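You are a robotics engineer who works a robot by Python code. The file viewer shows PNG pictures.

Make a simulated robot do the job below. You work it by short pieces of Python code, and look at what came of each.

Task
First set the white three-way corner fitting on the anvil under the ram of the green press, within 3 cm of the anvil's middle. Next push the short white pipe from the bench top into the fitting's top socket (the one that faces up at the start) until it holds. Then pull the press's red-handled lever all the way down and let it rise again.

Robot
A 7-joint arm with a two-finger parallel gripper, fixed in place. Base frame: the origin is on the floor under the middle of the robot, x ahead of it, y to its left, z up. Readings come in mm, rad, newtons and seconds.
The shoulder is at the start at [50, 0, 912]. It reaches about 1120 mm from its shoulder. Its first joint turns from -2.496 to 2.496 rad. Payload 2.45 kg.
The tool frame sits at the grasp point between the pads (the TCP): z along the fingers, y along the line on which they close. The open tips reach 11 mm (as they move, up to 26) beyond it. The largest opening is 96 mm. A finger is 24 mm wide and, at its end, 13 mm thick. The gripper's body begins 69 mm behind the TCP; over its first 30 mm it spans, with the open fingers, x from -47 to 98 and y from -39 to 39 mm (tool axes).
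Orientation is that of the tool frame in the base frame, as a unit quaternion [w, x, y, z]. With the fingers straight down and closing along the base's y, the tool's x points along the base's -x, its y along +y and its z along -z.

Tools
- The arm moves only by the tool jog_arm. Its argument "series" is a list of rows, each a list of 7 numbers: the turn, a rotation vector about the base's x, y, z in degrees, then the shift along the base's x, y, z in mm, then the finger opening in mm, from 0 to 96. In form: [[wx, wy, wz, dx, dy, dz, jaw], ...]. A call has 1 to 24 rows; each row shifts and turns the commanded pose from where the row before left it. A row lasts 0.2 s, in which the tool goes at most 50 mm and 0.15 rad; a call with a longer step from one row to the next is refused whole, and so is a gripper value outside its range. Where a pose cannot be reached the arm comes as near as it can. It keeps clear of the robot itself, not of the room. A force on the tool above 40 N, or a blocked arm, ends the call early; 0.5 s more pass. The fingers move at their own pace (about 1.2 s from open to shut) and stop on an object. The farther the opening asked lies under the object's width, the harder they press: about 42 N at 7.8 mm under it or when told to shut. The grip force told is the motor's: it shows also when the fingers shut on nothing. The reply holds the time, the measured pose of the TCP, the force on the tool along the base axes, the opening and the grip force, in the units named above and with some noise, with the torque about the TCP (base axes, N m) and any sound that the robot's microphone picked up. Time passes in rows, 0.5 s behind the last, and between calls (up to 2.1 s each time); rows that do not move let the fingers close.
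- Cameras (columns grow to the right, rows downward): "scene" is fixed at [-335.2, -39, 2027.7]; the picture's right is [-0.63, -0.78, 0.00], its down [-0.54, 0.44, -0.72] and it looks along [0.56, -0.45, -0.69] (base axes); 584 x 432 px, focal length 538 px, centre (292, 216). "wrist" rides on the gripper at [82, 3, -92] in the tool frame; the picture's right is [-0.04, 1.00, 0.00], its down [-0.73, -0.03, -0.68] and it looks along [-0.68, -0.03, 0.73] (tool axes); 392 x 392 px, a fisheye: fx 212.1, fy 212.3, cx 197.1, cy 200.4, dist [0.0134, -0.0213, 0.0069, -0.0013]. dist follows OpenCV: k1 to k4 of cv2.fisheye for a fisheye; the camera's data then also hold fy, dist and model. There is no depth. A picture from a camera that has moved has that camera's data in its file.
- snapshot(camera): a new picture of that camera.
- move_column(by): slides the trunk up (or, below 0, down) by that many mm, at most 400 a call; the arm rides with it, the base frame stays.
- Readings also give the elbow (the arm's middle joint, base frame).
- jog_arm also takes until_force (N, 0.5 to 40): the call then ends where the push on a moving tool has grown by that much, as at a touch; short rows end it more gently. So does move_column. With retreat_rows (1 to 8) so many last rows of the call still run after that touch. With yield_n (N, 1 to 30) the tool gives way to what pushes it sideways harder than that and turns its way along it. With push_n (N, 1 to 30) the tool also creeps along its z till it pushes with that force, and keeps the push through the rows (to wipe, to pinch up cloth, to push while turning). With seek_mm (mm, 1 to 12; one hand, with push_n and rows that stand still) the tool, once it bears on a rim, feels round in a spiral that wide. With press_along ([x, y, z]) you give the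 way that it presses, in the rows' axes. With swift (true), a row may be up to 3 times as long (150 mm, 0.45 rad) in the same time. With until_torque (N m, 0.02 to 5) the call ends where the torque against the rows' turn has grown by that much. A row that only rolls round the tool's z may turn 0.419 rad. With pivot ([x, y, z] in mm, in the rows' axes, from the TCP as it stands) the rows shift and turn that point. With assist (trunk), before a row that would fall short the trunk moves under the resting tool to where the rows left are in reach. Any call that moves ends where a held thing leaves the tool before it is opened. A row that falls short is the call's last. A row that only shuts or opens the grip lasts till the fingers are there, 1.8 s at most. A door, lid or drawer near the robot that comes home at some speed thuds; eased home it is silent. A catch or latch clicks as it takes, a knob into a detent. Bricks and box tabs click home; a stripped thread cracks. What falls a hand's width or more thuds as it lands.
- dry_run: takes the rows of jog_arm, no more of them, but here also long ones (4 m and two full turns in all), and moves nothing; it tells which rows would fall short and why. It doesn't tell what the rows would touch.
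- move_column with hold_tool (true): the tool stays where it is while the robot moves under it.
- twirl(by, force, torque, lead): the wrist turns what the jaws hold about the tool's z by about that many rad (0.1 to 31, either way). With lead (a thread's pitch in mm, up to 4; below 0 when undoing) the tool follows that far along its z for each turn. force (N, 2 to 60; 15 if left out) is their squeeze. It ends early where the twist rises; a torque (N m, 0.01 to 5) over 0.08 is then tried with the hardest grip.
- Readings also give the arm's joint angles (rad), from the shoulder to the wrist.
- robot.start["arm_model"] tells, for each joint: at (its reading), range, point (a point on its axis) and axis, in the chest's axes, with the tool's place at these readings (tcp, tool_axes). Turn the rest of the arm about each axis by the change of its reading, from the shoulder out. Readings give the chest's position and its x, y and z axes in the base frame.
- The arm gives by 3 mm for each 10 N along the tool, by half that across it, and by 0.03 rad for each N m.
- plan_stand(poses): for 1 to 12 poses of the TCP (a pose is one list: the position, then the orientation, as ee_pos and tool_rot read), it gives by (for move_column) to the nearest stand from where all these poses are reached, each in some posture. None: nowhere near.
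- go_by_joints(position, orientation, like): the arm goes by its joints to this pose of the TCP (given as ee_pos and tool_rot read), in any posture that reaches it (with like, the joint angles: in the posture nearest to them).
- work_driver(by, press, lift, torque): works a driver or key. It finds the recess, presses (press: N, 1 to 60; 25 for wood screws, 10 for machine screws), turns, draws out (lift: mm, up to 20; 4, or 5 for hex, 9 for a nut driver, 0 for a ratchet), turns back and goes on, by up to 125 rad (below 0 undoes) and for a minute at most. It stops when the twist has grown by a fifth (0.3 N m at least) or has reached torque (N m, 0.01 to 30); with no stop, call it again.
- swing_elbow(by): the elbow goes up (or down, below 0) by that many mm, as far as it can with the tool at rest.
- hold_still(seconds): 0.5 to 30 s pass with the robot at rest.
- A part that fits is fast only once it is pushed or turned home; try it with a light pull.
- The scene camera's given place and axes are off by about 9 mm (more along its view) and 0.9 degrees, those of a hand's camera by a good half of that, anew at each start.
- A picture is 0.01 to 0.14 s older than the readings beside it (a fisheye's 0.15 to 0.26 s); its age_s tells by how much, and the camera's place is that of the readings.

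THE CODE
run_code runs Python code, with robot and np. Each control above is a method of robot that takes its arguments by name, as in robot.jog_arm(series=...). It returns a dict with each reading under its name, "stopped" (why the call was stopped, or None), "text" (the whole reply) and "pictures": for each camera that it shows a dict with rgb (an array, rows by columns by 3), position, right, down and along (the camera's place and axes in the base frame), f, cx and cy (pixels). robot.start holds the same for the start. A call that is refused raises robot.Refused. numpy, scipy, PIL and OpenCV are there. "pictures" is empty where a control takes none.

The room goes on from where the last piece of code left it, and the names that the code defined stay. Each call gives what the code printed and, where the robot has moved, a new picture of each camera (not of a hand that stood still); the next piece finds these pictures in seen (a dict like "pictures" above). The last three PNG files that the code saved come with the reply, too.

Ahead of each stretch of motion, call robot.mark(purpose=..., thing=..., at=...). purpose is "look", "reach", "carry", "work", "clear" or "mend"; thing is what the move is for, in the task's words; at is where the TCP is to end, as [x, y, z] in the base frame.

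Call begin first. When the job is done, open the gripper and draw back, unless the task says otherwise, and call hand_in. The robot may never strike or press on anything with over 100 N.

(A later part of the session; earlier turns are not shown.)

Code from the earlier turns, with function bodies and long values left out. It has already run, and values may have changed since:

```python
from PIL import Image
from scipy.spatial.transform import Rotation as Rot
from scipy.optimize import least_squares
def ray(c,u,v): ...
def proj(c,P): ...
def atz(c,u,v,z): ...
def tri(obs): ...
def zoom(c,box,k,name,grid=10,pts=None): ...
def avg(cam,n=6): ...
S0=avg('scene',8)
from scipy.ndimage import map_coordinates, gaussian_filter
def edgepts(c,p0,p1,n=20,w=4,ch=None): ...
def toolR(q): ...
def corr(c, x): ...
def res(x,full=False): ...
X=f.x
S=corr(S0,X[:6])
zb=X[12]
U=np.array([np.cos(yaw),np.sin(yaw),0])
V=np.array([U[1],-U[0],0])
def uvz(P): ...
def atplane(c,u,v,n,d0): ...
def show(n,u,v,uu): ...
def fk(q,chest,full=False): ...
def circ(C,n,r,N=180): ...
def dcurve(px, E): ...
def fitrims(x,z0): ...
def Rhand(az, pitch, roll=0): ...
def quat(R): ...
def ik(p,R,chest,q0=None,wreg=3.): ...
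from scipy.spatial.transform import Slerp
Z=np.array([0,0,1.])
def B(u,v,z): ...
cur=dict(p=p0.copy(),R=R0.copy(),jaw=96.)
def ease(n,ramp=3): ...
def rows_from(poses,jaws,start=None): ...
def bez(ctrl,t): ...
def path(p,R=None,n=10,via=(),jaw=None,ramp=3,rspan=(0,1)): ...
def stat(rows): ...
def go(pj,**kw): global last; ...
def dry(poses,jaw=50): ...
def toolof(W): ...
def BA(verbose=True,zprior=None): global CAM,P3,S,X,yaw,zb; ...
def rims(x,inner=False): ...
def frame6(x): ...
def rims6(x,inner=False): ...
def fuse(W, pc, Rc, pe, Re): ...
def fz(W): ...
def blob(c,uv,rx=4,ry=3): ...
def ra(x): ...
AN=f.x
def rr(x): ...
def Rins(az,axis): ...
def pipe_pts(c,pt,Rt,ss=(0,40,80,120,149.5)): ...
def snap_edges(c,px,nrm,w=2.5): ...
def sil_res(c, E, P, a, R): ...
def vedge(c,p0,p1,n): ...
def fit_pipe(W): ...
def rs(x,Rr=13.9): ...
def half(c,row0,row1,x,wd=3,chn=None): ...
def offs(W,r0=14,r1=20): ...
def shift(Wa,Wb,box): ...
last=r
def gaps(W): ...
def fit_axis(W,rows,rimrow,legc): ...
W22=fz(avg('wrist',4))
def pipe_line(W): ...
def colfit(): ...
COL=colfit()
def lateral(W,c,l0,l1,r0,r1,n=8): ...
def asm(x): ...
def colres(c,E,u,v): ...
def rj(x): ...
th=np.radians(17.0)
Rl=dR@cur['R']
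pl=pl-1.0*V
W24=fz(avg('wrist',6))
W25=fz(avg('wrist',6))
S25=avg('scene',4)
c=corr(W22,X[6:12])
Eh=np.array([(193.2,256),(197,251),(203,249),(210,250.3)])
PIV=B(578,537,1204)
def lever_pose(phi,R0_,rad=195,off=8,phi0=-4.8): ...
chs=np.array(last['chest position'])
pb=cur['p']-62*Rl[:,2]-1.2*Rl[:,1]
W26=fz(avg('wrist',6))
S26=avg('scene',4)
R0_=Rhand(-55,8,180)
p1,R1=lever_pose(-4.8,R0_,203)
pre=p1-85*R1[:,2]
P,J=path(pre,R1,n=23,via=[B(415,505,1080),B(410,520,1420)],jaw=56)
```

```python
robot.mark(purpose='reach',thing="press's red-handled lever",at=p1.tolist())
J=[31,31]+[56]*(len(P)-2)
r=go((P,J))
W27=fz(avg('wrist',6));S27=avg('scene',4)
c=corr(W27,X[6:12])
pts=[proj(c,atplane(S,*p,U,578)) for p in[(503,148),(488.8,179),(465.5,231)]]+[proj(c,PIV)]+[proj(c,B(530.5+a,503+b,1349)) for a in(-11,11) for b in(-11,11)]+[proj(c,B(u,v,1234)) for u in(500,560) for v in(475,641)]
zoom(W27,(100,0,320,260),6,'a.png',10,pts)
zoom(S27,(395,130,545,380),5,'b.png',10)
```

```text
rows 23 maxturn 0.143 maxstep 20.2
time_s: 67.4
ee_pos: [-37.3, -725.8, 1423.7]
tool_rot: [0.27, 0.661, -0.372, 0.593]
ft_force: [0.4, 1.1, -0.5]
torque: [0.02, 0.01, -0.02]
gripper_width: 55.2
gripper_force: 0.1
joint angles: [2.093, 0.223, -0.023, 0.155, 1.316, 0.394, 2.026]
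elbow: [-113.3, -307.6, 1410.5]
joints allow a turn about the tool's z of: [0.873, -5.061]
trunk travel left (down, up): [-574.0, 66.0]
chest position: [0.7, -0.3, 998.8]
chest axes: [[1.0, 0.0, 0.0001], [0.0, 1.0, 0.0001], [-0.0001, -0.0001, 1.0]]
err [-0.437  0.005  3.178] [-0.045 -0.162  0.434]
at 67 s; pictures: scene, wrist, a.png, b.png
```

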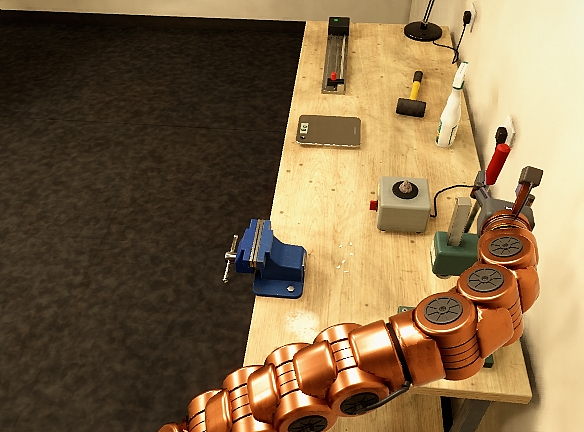

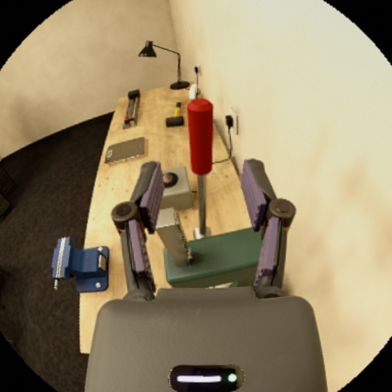

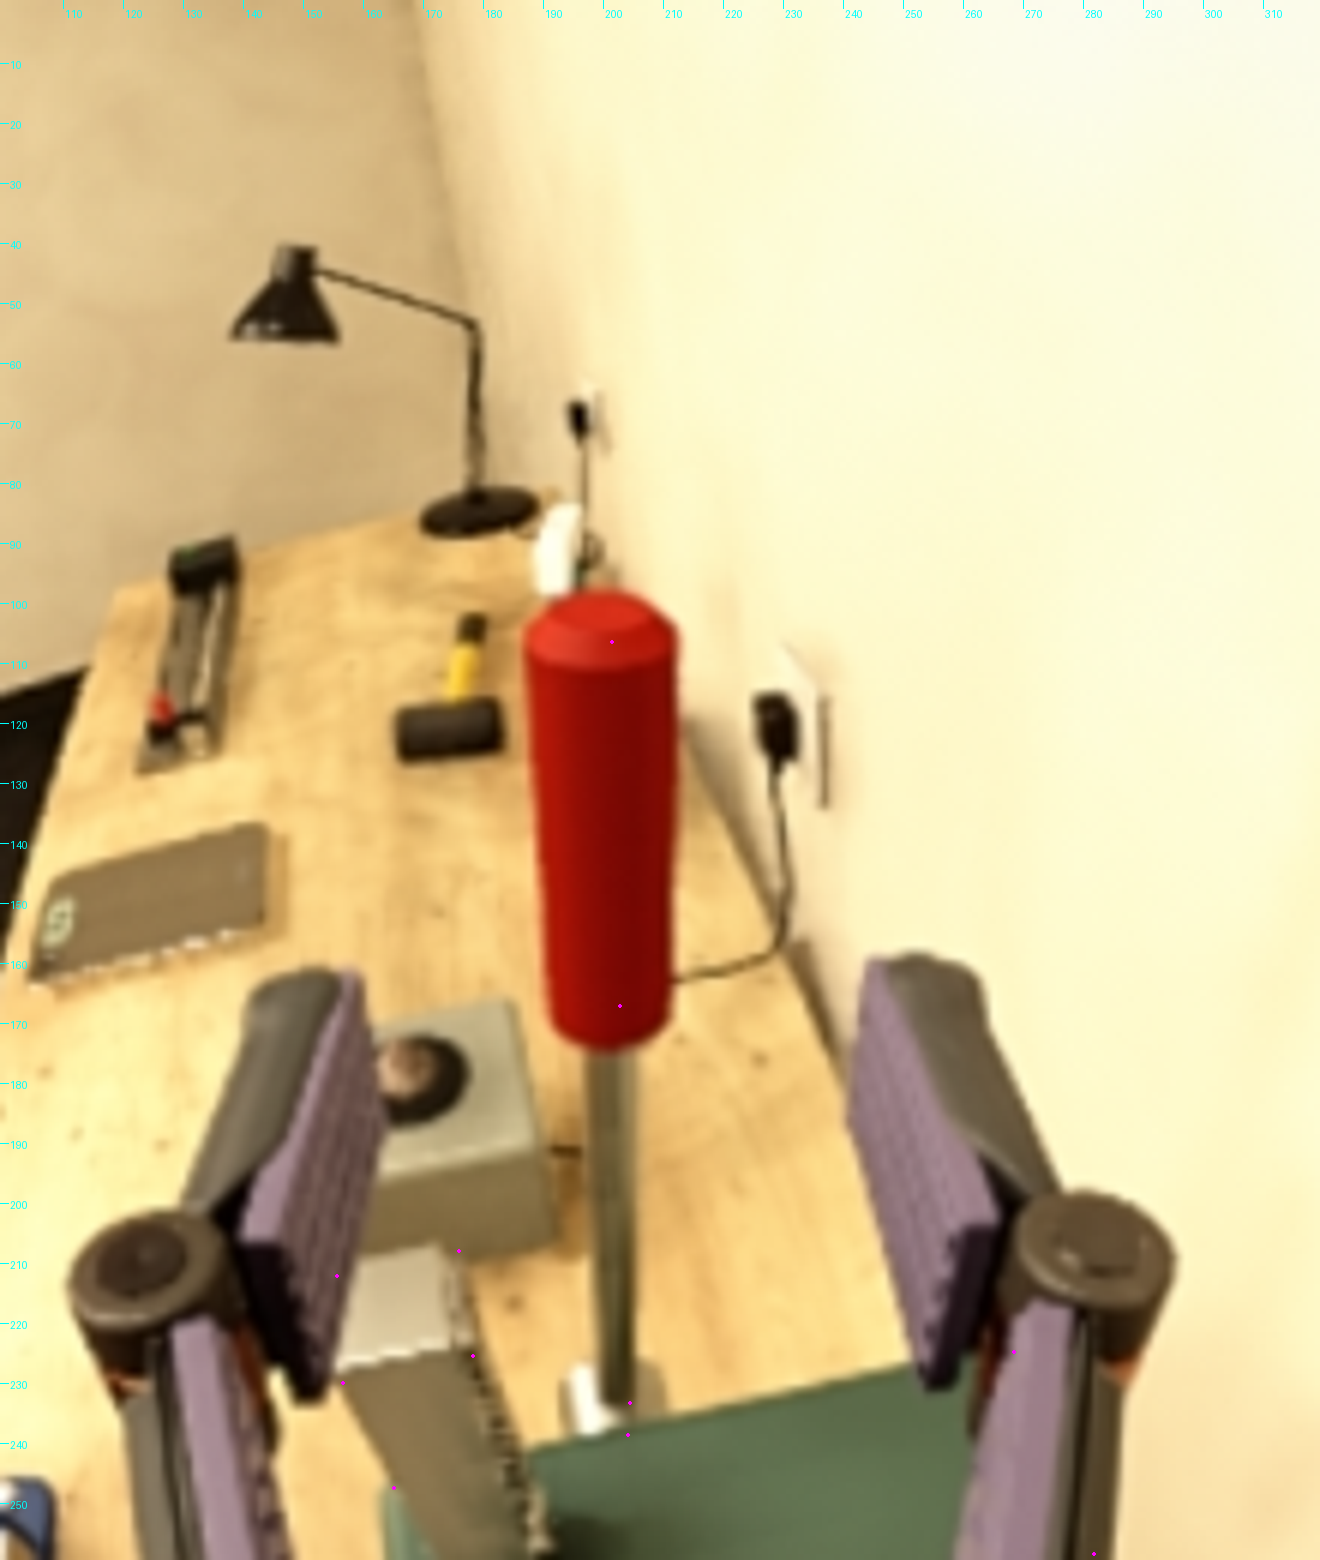

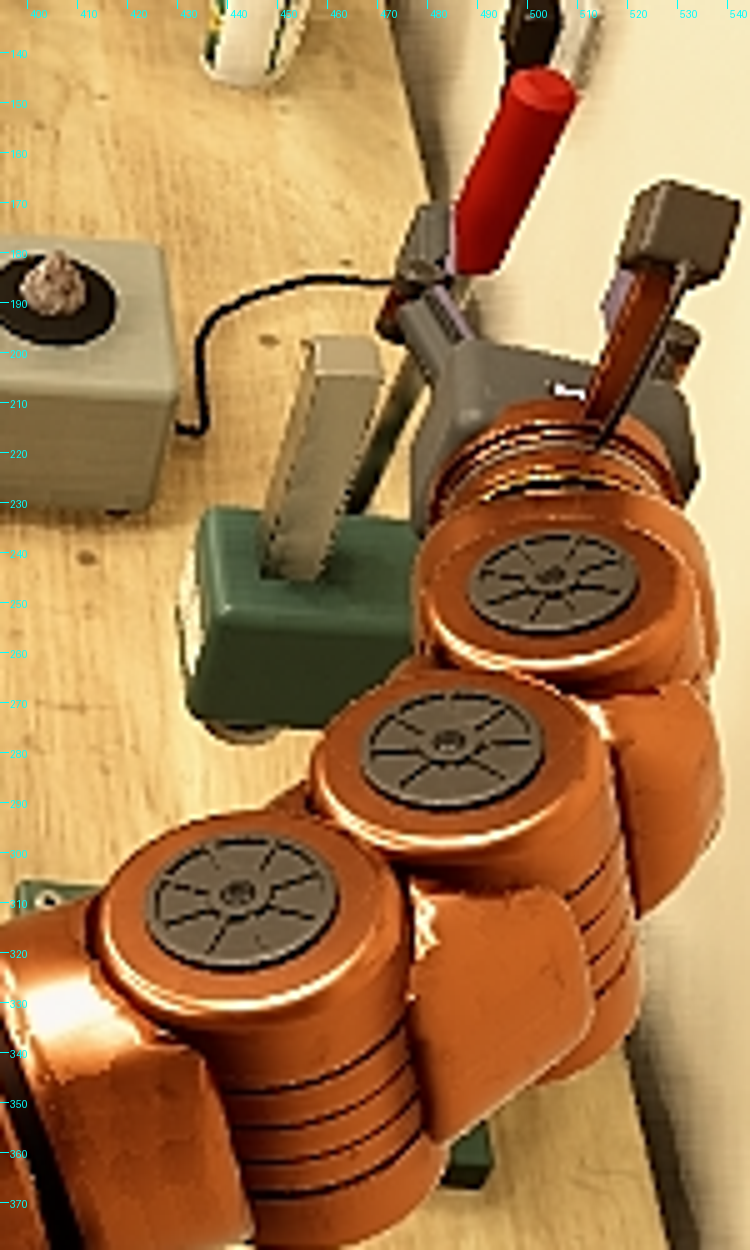

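```python
c22=corr(W22,X[6:12]);c22['position']=c22['position']+B(-2.5,2.3,-2.6)
EH=np.vstack([vedge(W27,(187.3,113),(190.6,162),6),vedge(W27,(212.6,113),(211.5,158),6)])
ER_=np.vstack([vedge(W27,(196.7,180),(199,222),5),vedge(W27,(205.6,180),(205.2,222),5)])
def rl(x):
    ul,pv,pz,ph,L,Rh,Rr,ue,Rhub=x[:9];c=corr(W27,X[6:12]+x[9:15]);d=np.cos(ph)*Z-np.sin(ph)*V;P_=B(ul,pv,pz)
    def lin(c,e,P,D):
        n=np.cross(P-c['position'],D);return ray(c,*e)@n/np.linalg.norm(n)*c['f']
    return np.r_[sil_res(c,EH,P_,d,Rh),sil_res(c,ER_,P_,d,Rr)*.7,proj(c,P_+L*d)-[199.6,101.2],2*(proj(S,P_+L*d)-[503.3,146.6]),
      2*lin(S,(488.8,179),P_,d),2*lin(S,(465.5,231),P_,d),proj(c,P_+Rhub*d)-[202.3,233],
      sil_res(c,[(192.8,232),(210.5,232)],P_,U,Rhub)*.6,dcurve(proj(c,circ(B(ue,pv,pz),U,Rhub)),np.array([(196,227),(206,226.3)])),dcurve(proj(c22,circ(B(ue,pv,pz),U,Rhub)),Eh)*.5,
      proj(c,B(519.5,492,1349))-[155,228],proj(c,B(519.5,514,1349))-[176,223.7],proj(c,B(541.5,514,1349))-[173.7,206.3],lin(c,(187,241),B(560,0,1233),V),lin(c,(250,226.8),B(560,0,1233),V),
      proj(c,B(X[15],X[16],zb))-[119,97.5],(pz-1204.5)/3,x[9:12]/.006,x[12:15]/3]
f=least_squares(rl,np.r_[578,537,1204,-.08,236,12,6,592,16,np.zeros(6)],x_scale='jac');sd=np.sqrt(np.diag(np.linalg.inv(f.jac.T@f.jac)))*.6
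LV=f.x;print(LV[:9],np.degrees(LV[3]),sd[:9]);print(f.fun.round(1))
c=corr(W27,X[6:12]+LV[9:15]);c0=corr(W27,X[6:12]);print('cam shift',uvz(c['position']-c0['position']),np.degrees(LV[9:12]))
d=np.cos(LV[3])*Z-np.sin(LV[3])*V;H=B(*LV[:3])+203*d
Cm=np.array([c['right'],c['down'],c['along']]);C0=np.array([c0['right'],c0['down'],c0['along']])
Harm=c0['position']+C0.T@Cm@(H-c['position']);print('grip point true',uvz(H),'arm frame',uvz(Harm),'fused-cmd',uvz(toolof(W27)[0]-cur['p']))
```

```text
[ 578.261  537.342 1203.185   -0.086  236.929   11.462    5.107  591.855   15.402] -4.914607280249231 [1.04  0.539 0.903 0.003 1.064 0.191 0.273 0.978 0.63 ]
[-0.  -0.1 -0.3  0.1 -0.3  0.1  0.1  0.1  0.4  0.2 -0.2  0.1  0.1  1.1 -0.2  0.2 -0.3  0.1 -0.2 -0.2 -0.2 -0.4 -0.2  0.3  0.7  0.  -0.2  0.4  0.2
 -0.2 -0.4 -0.2 -0.5  0.4 -0.9 -0.2 -0.1  0.1 -0.4 -0.2  0.2 -0.3  0.2 -0.4 -0.7 -1.  -0.1 -0.5 -0.4 -0.4  0.9 -0.2  0.3  0.5 -0.1]
cam shift [-1.53   0.598 -0.925] [-0.123  0.32  -0.078]
grip point true [ 578.261  554.733 1405.438] arm frame [ 580.211  553.221 1406.844] fused-cmd [0.074 0.587 1.674]
at 67 s; pictures: none, as the robot has not moved
```

```python
PIV=B(580,535.5,1204.3)
def lp(phi): return lever_pose(phi,R0_,203,5)
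p1,R1=lp(-4.9)
robot.mark(purpose='reach',thing="press's red-handled lever",at=p1.tolist())
P,J=path(p1,R1,n=8,jaw=44);P+=[P[-1]];J+=[21]
r=go((P,J))
W28=fz(avg('wrist',3));S28=avg('scene',3)
zoom(W28,(100,60,320,300),4,'a.png',10)
```

```text
rows 9 maxturn 0.000 maxstep 17.3
time_s: 70.2
ee_pos: [16.0, -797.1, 1407.2]
tool_rot: [0.271, 0.66, -0.375, 0.592]
ft_force: [-1.5, -0.2, 0.5]
torque: [0.04, 0.02, -0.13]
gripper_width: 22.7
gripper_force: 8.5
joint angles: [2.051, 0.321, -0.077, 0.024, 1.185, 0.372, 2.33]
elbow: [-95.8, -384.3, 1348.2]
joints allow a turn about the tool's z of: [0.698, -5.585]
trunk travel left (down, up): [-574.0, 66.0]
chest position: [0.1, -0.0, 998.4]
chest axes: [[1.0, -0.0001, 0.0002], [0.0001, 1.0, 0.0002], [-0.0002, -0.0002, 1.0]]
err [-0.107 -0.068 -0.125] [ 0.023 -0.134  0.065]
at 70 s; pictures: scene, wrist, a.png
```

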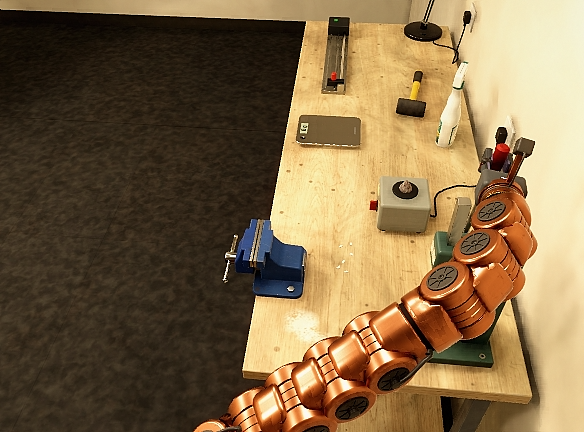

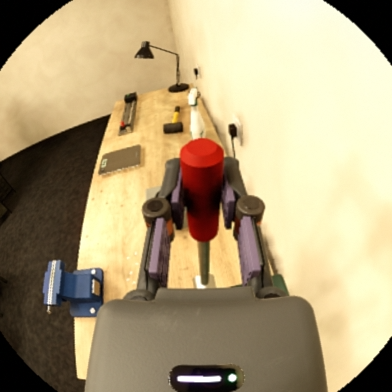

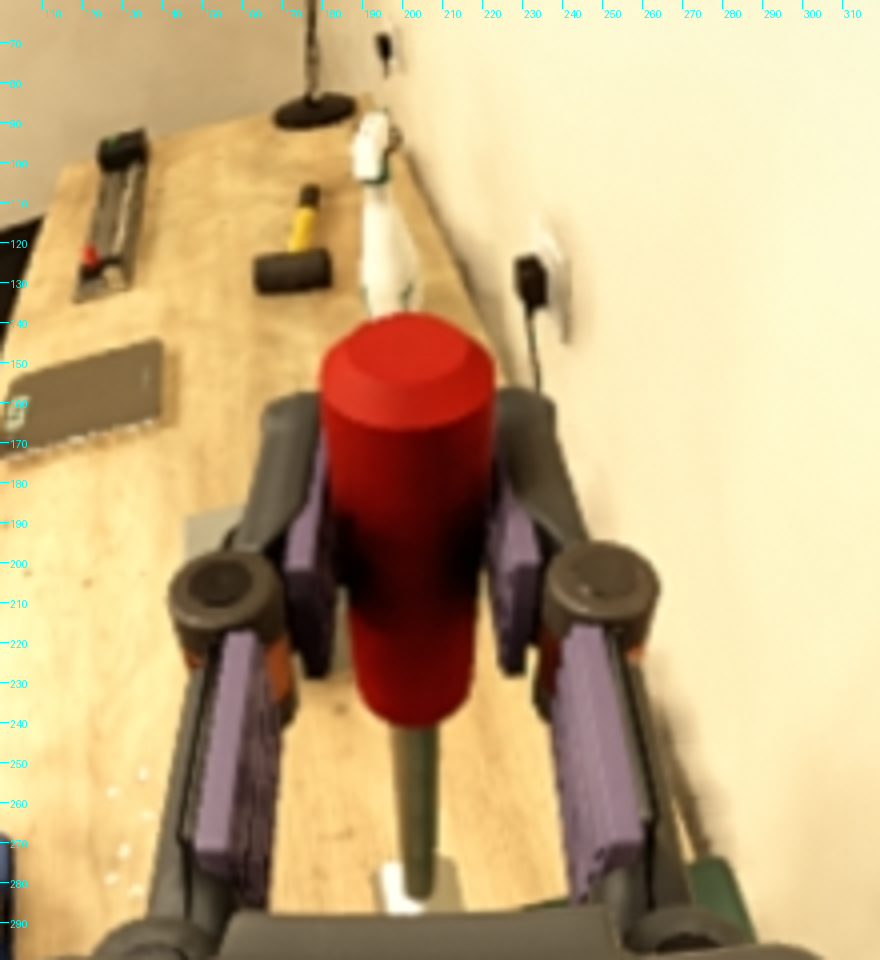

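```python
def arc(phis,jaw=21): return [lp(p) for p in phis],[jaw]*len(phis)
def lstate(r):
    R=toolR(r['tool_rot']);h=np.array(r['ee_pos'])+5*R[:,2]-PIV;ph=np.arctan2(-h@V,h[2]);F=np.array(r.get('mean force',r['ft_force']))
    d=np.cos(ph)*Z-np.sin(ph)*V;t=-np.sin(ph)*Z-np.cos(ph)*V
    print('phi %.1f rad %.1f u %.1f | Ft %.1f Fr %.1f Fu %.1f'%(np.degrees(ph),h@d,h@U,F@t,F@d,F@U),'elbow',uvz(np.array(r['elbow'])).round());return np.degrees(ph)
robot.mark(purpose='work',thing="press's red-handled lever (pull all the way down)",at=lp(90)[0].tolist())
r=go(arc(np.linspace(-3,41,23)),until_force=20);phi=lstate(r)
W29=fz(avg('wrist',3));S29=avg('scene',3)
print('handle in hand',shift(W28,W29,(178,135,226,170)))
zoom(S29,(380,130,545,380),5,'b.png',10)
```

```text
rows 23 maxturn 0.035 maxstep 7.1
time_s: 77.3
ee_pos: [123.5, -689.7, 1357.3]
tool_rot: [0.535, 0.698, -0.108, 0.464]
ft_force: [-4.9, -0.5, -0.8]
torque: [-0.01, -0.04, -0.06]
gripper_width: 22.7
gripper_force: 8.1
joint angles: [1.637, 0.101, 0.101, 0.398, 1.782, 0.23, 0.347]
elbow: [-15.1, -257.1, 1421.5]
joints allow a turn about the tool's z of: [2.618, -3.84]
trunk travel left (down, up): [-574.0, 66.0]
chest position: [0.5, -1.4, 997.7]
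chest axes: [[1.0, 0.0, 0.0003], [0.0, 1.0, 0.0001], [-0.0003, -0.0001, 1.0]]
err [ 0.713  0.709 -0.168] [ 0.231  0.167 -0.084]
phi 41.2 rad 203.5 u 0.0 | Ft -2.3 Fr -3.1 Fu -3.1 elbow [ 171.  192. 1422.]
handle in hand [-1.03  0.03]
at 77 s; pictures: scene, wrist, b.png
```

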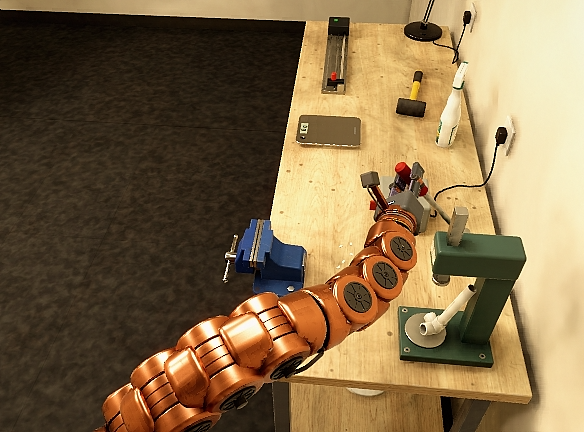

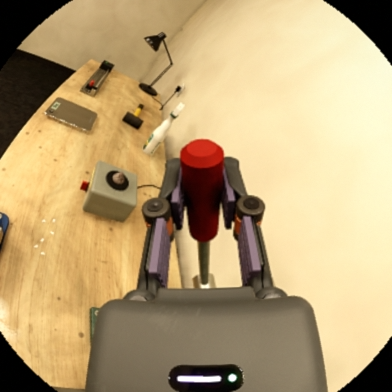

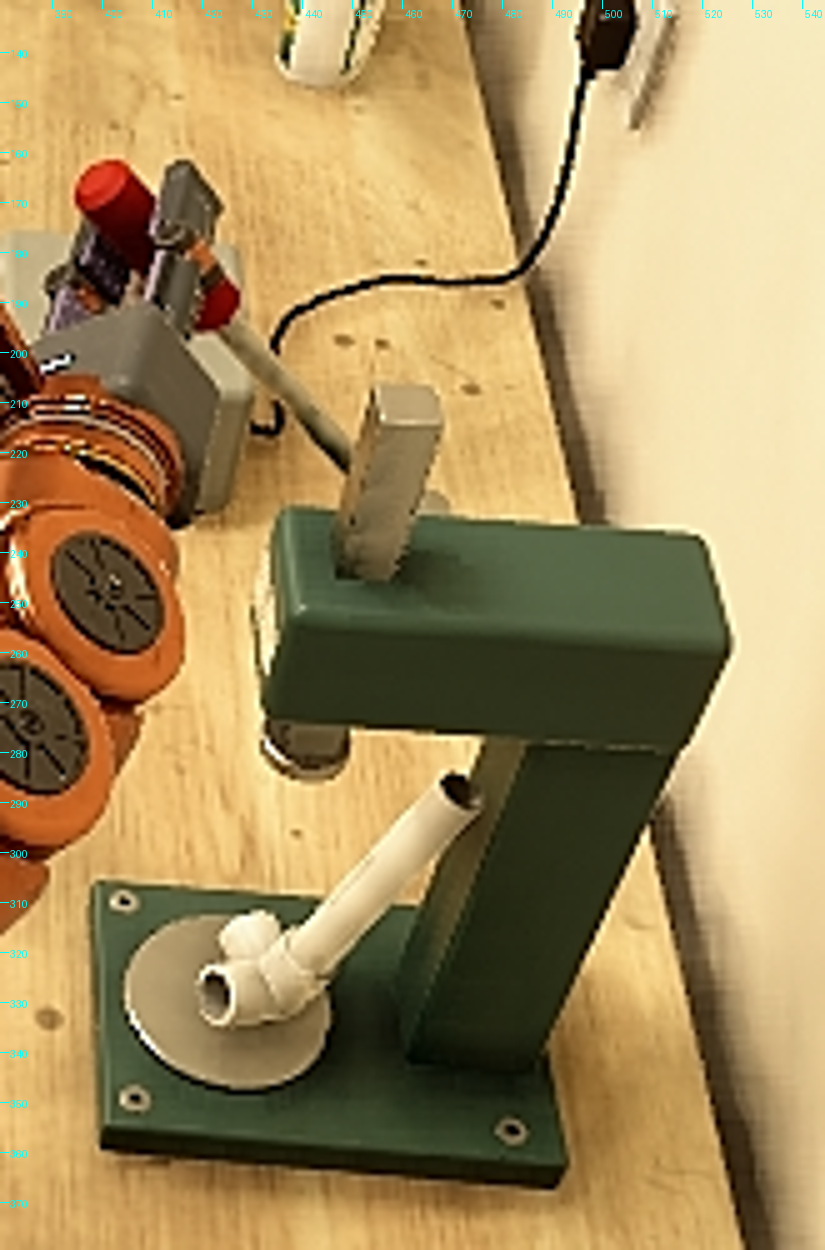

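```python
print('ram top',uvz(atplane(S,461,210.5,U,530.5)))
PJ=arc(np.arange(45,138,4.))
t=robot.dry_run(series=rows_from(*PJ))['text'];print(t)
if 'every row' in t:
    r=go(PJ,until_force=12);phi=lstate(r)
    W30=fz(avg('wrist',3));S30=avg('scene',3)
    print('handle in hand',shift(W28,W30,(178,135,226,170)))
    zoom(S30,(320,170,545,380),6,'b.png',10)
```

```text
ram top [ 530.5    503.05  1323.442]
every row is in reach
rows 24 maxturn 0.070 maxstep 14.2
time_s: 88.8
ee_pos: [157.7, -655.4, 1119.2]
tool_rot: [0.771, 0.522, 0.345, 0.116]
ft_force: [1.1, 0.0, 6.5]
torque: [0.13, -0.14, -0.05]
gripper_width: 23.4
gripper_force: 9.3
joint angles: [1.82, 0.218, -0.096, 0.532, 2.358, 0.553, -1.639]
elbow: [-4.1, -352.4, 1265.7]
joints allow a turn about the tool's z of: [4.887, -1.571]
trunk travel left (down, up): [-574.0, 66.0]
chest position: [-0.3, -0.2, 997.7]
chest axes: [[1.0, -0.0001, 0.0001], [0.0001, 1.0, -0.0001], [-0.0001, 0.0001, 1.0]]
heard: thud
stopped in row 20: the force on the tool changed by as much as was asked; the commanded pose now lies on the row's line, as far along as the tool got
err [32.078 32.176 64.459] [ 14.841 -14.958  -0.013]
phi 114.6 rad 201.8 u -0.1 | Ft -6.2 Fr -2.0 Fu 0.8 elbow [ 246.  252. 1266.]
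handle in hand [-0.29 -0.45]
at 89 s; pictures: scene, wrist, b.png
```

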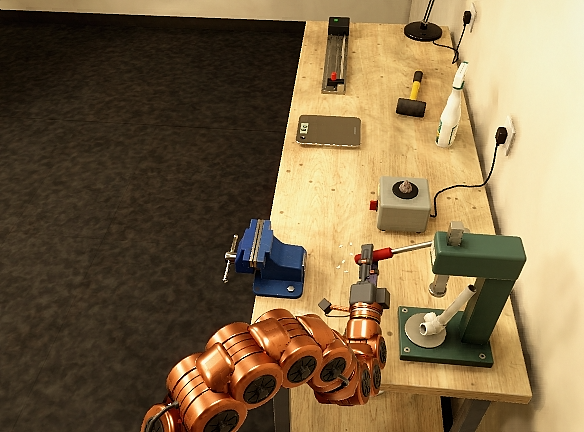

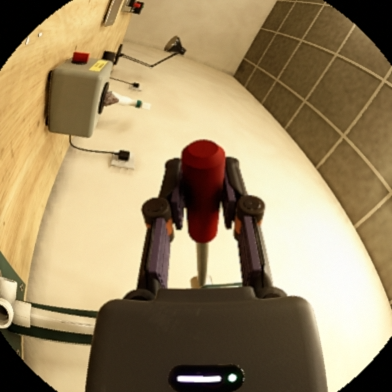

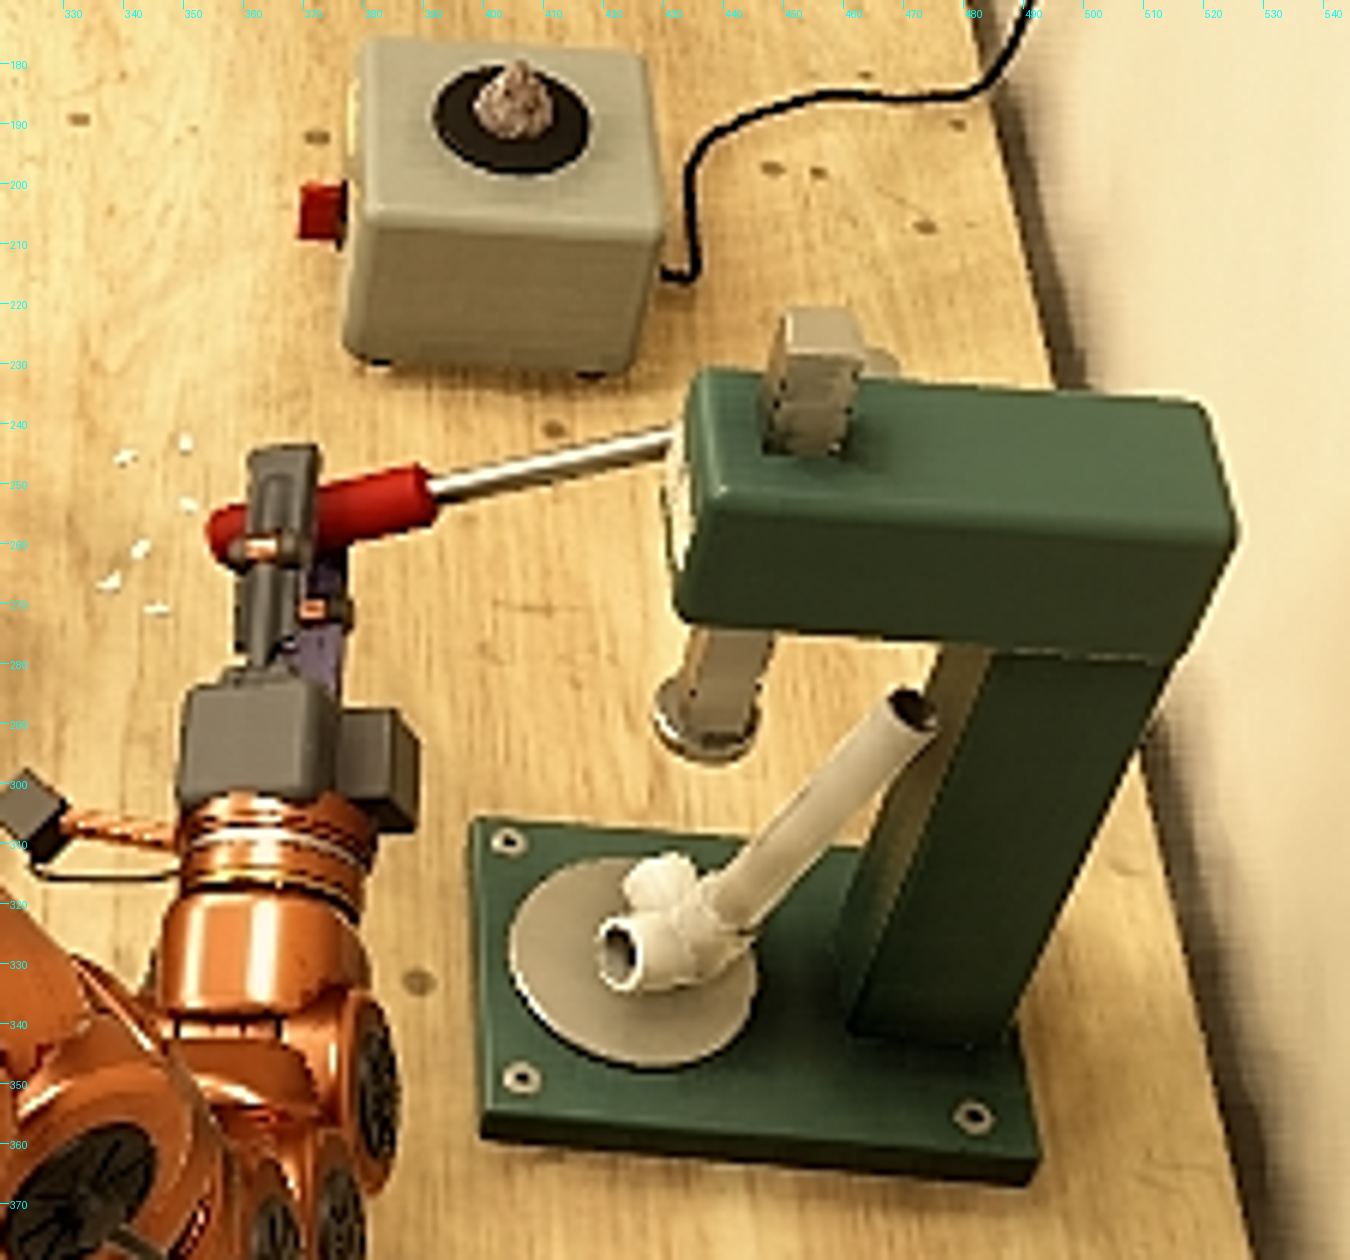

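```python
print('ram top',uvz(atplane(S,456.5,224.5,U,530.5)))
ph=np.radians(115);tg=-np.sin(ph)*Z-np.cos(ph)*V
pm=toolof(W30)[0]+0.9*tg;print(pm-lp(115.3)[0])
cur.update(p=(pm+lp(115.3)[0])/2,R=lp(115.6)[1])
robot.mark(purpose='work',thing="press's red-handled lever (let it rise)",at=lp(-3.8)[0].tolist())
PJ=arc(115.2+(-3.8-115.2)*ease(24,4))
t=robot.dry_run(series=rows_from(*PJ))['text'];print(t)
if 'every row' in t:
    r=go(PJ);phi=lstate(r)
    W31=fz(avg('wrist',3));print('handle in hand',shift(W28,W31,(178,135,226,170)))
```

```text
ram top [ 530.5    502.596 1286.073]
[-0.236 -0.231  2.559]
every row is in reach
rows 24 maxturn 0.103 maxstep 20.9
time_s: 94.0
ee_pos: [22.2, -794.7, 1408.3]
tool_rot: [0.283, 0.667, -0.361, 0.587]
ft_force: [2.0, -3.8, 0.3]
torque: [0.08, -0.12, -0.02]
gripper_width: 22.6
gripper_force: 8.1
joint angles: [1.944, 0.297, -0.021, 0.063, 1.164, 0.365, 2.201]
elbow: [-83.9, -377.4, 1365.3]
joints allow a turn about the tool's z of: [0.698, -5.585]
trunk travel left (down, up): [-574.0, 66.0]
chest position: [-0.1, -0.7, 998.1]
chest axes: [[1.0, 0.0001, -0.0001], [-0.0001, 1.0, 0.0004], [0.0001, -0.0004, 1.0]]
err [ 3.334 -0.425  0.695] [-0.62   0.895  0.455]
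phi -3.2 rad 203.6 u 2.7 | Ft -1.3 Fr 0.4 Fu 4.1 elbow [ 208.  326. 1365.]
handle in hand [-0.48  3.93]
at 94 s; pictures: scene, wrist
```

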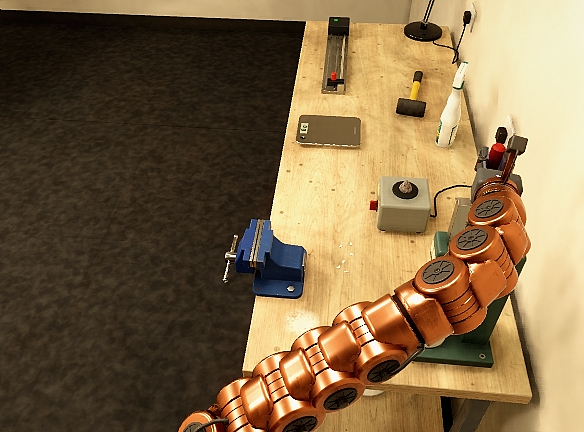

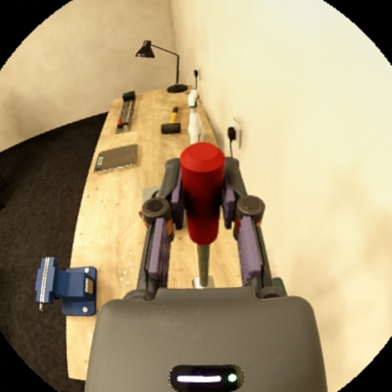

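```python
pe=B(455,420,1410)
robot.mark(purpose='clear',thing="press's red-handled lever",at=pe.tolist())
zt=cur['R'][:,2]
P,J=path(pe,n=10,via=[cur['p']-90*zt,cur['p']-120*zt],jaw=56)
r=go(([(cur['p'],cur['R'])]+P,[56]+J))
W32=fz(avg('wrist',4));S32=avg('scene',6)
print('lever top vs start',shift(S0,S32,(492,141,513,160)),'ram top',shift(S0,S32,(452,194,473,210)),'pipe top vs release',shift(S26,S32,(464,281,480,296)))
zoom(S32,(395,130,535,380),5,'a.png',10)
zoom(S32,(400,300,455,352),18,'b.png',5)
dd=np.abs(gaussian_filter(S32['rgb']/S32['rgb'][20:200,300:440].mean()-S0['rgb']/S0['rgb'][20:200,300:440].mean(),(.7,.7,0))).mean(2)
Image.fromarray(np.clip(dd*500,0,255).astype(np.uint8)).resize((1168,864)).save('c.png')
```

```text
rows 11 maxturn 0.000 maxstep 28.4
time_s: 97.5
ee_pos: [24.6, -615.4, 1409.9]
tool_rot: [0.284, 0.666, -0.361, 0.587]
ft_force: [0.4, 0.2, 0.4]
torque: [0.01, 0.02, -0.01]
gripper_width: 55.8
gripper_force: 0.0
joint angles: [1.932, 0.07, 0.073, 0.351, 1.276, 0.335, 1.66]
elbow: [-61.8, -188.8, 1465.0]
joints allow a turn about the tool's z of: [1.222, -5.236]
trunk travel left (down, up): [-574.0, 66.0]
chest position: [0.3, -0.6, 998.3]
chest axes: [[1.0, -0.0001, 0.0001], [0.0001, 1.0, 0.0001], [-0.0001, -0.0001, 1.0]]
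err [ 0.016  3.325 -0.1  ] [-0.728  0.87   0.345]
lever top vs start [0. 0.] ram top [ 1.73 -1.92] pipe top vs release [0.01 0.  ]
at 98 s; pictures: scene, wrist, a.png, b.png, c.png
```

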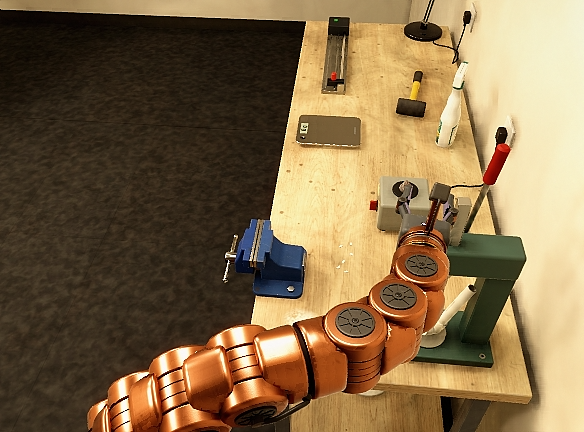

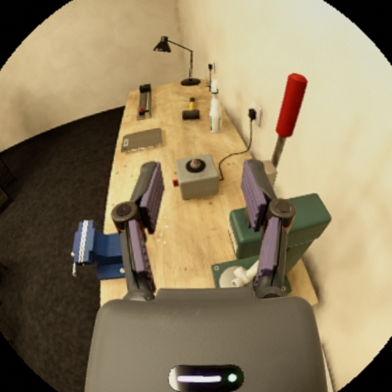

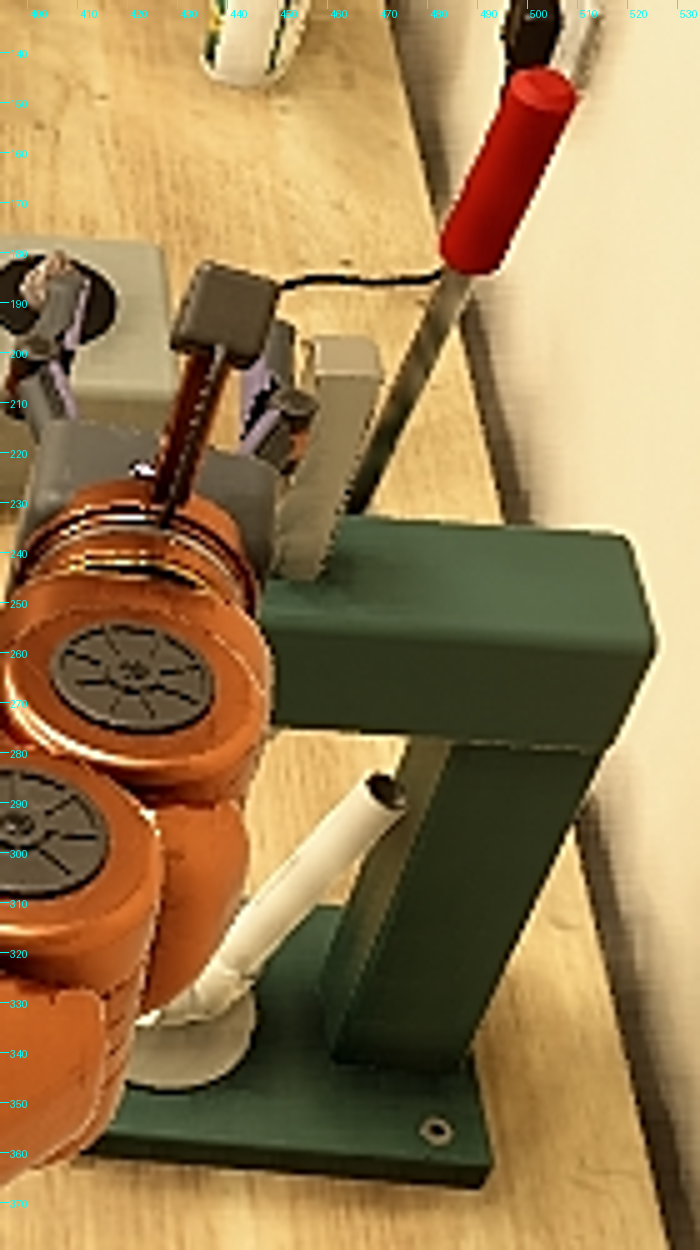

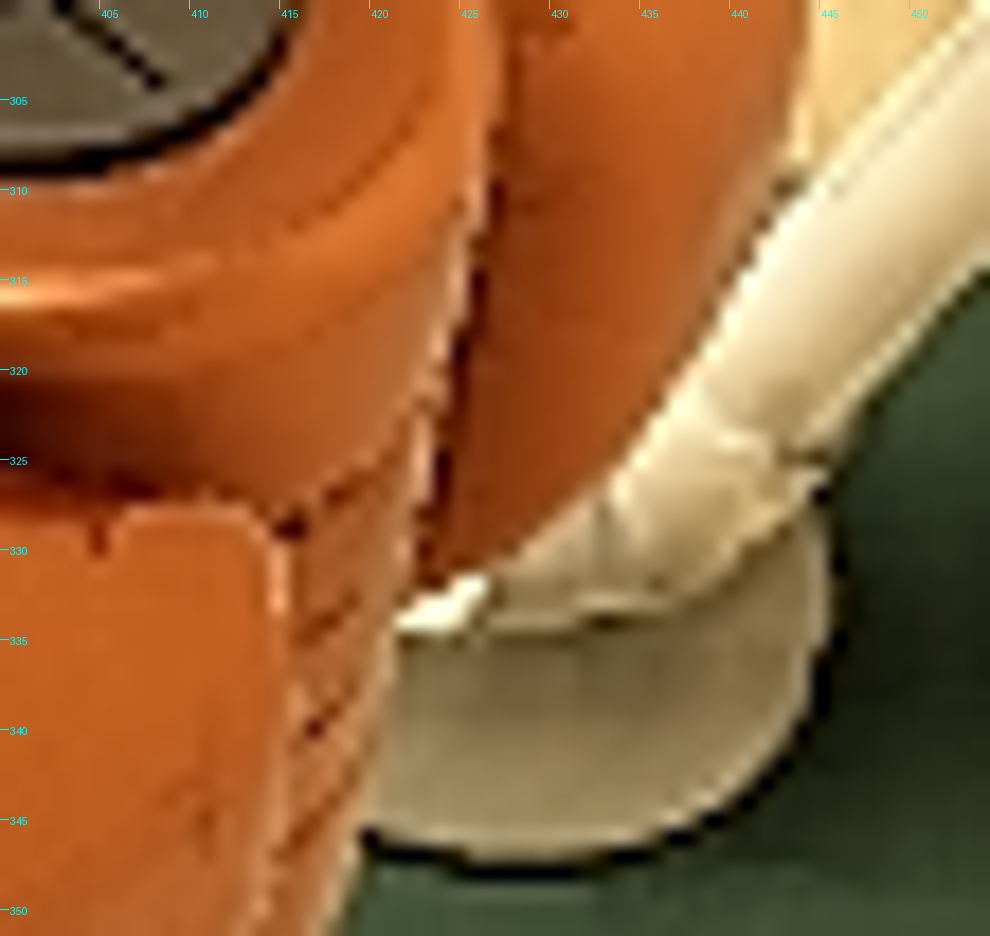

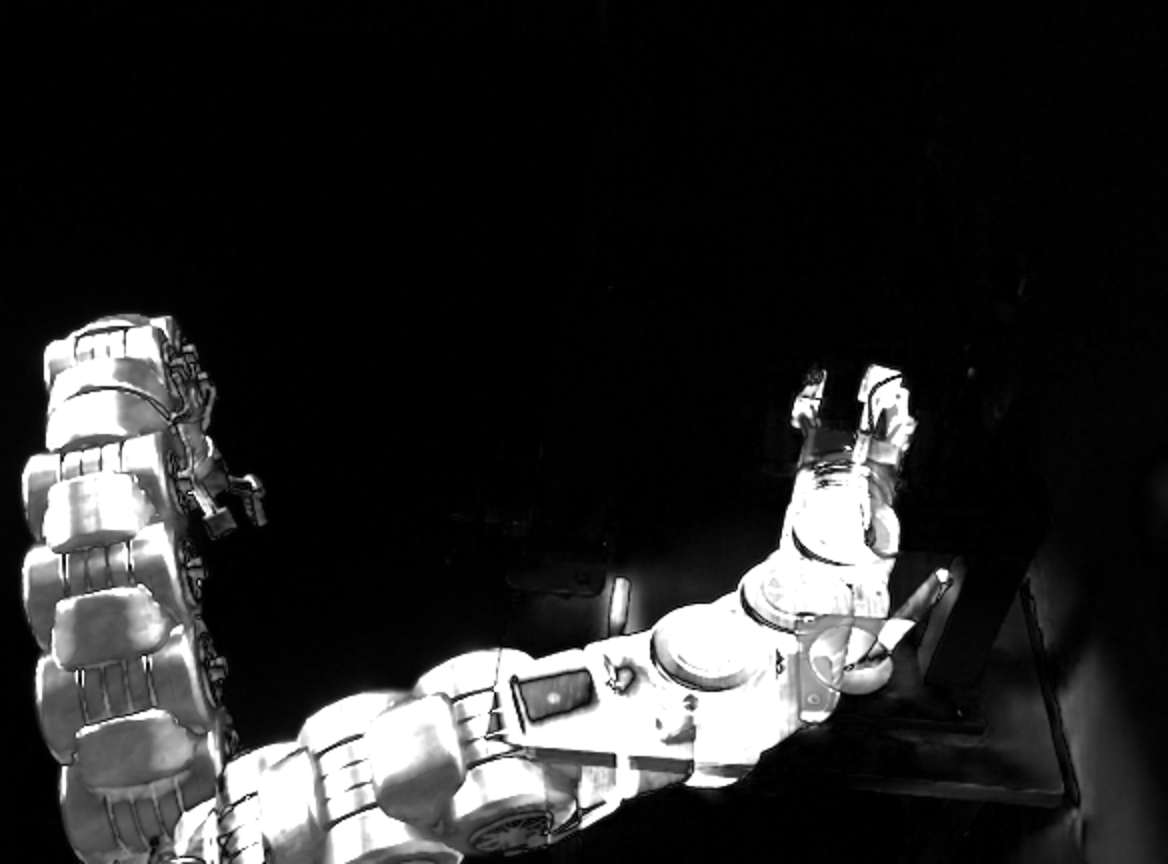

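```python
print('fitting S30->S32',shift(S30,S32,(434,326,446,337)),'pipe',shift(S30,S32,(446,295,470,322)))
def rj(x):
    xx,a=asm(x);Ro=rims6(xx);C=xx[:3];top=C+165.9*a
    return np.r_[2*(proj(S,top)-[471.5,287.6]),2*(proj(S,Ro[1].mean(0))-[422.8,328.6]),dcurve(proj(S,Ro[2]),np.array([(423.6,317),(427,313),(432,311.7)])),
       [np.linalg.norm(np.cross(ray(S,*e),C-S['position']))/2.4-12.9/2.4 for e in[(436.5,333.5),(440,331.3)]],(x[2]-942.7)/.5,(top@V+10.2-COL[2])]
f=least_squares(rj,[527,523,943,.01,.31,1.13]);print(f.x,f.fun.round(1))
print('corner from anvil middle, mm:',np.linalg.norm((B(*f.x[:3])-AN[:3])[:2]).round(1),'lean deg',np.degrees(np.arctan(np.hypot(*f.x[3:5]))).round(1))
zoom(S30,(400,300,455,352),16,'b.png',5,np.vstack([proj(S,r)[::5] for r in rims6(asm(f.x)[0])]))
```

```text
fitting S30->S32 [-0.06  0.39] pipe [-0.08  0.14]
[528.012 523.541 942.671   0.006   0.311   1.146] [ 0.5 -0.1  0.1 -0.  -0.  -0.5 -0.4  0.4  0.5 -0.1 -0.4]
corner from anvil middle, mm: 20.8 lean deg 17.3
at 98 s; pictures: b.png
```

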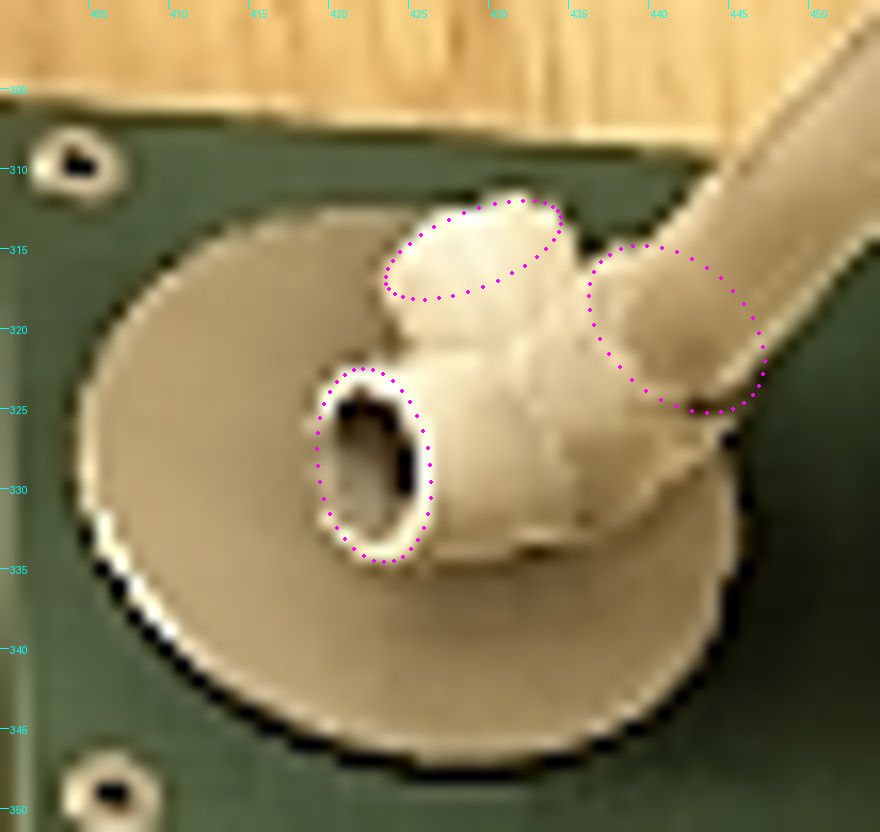

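Request:
hand_in()

```text
Handed in.
```

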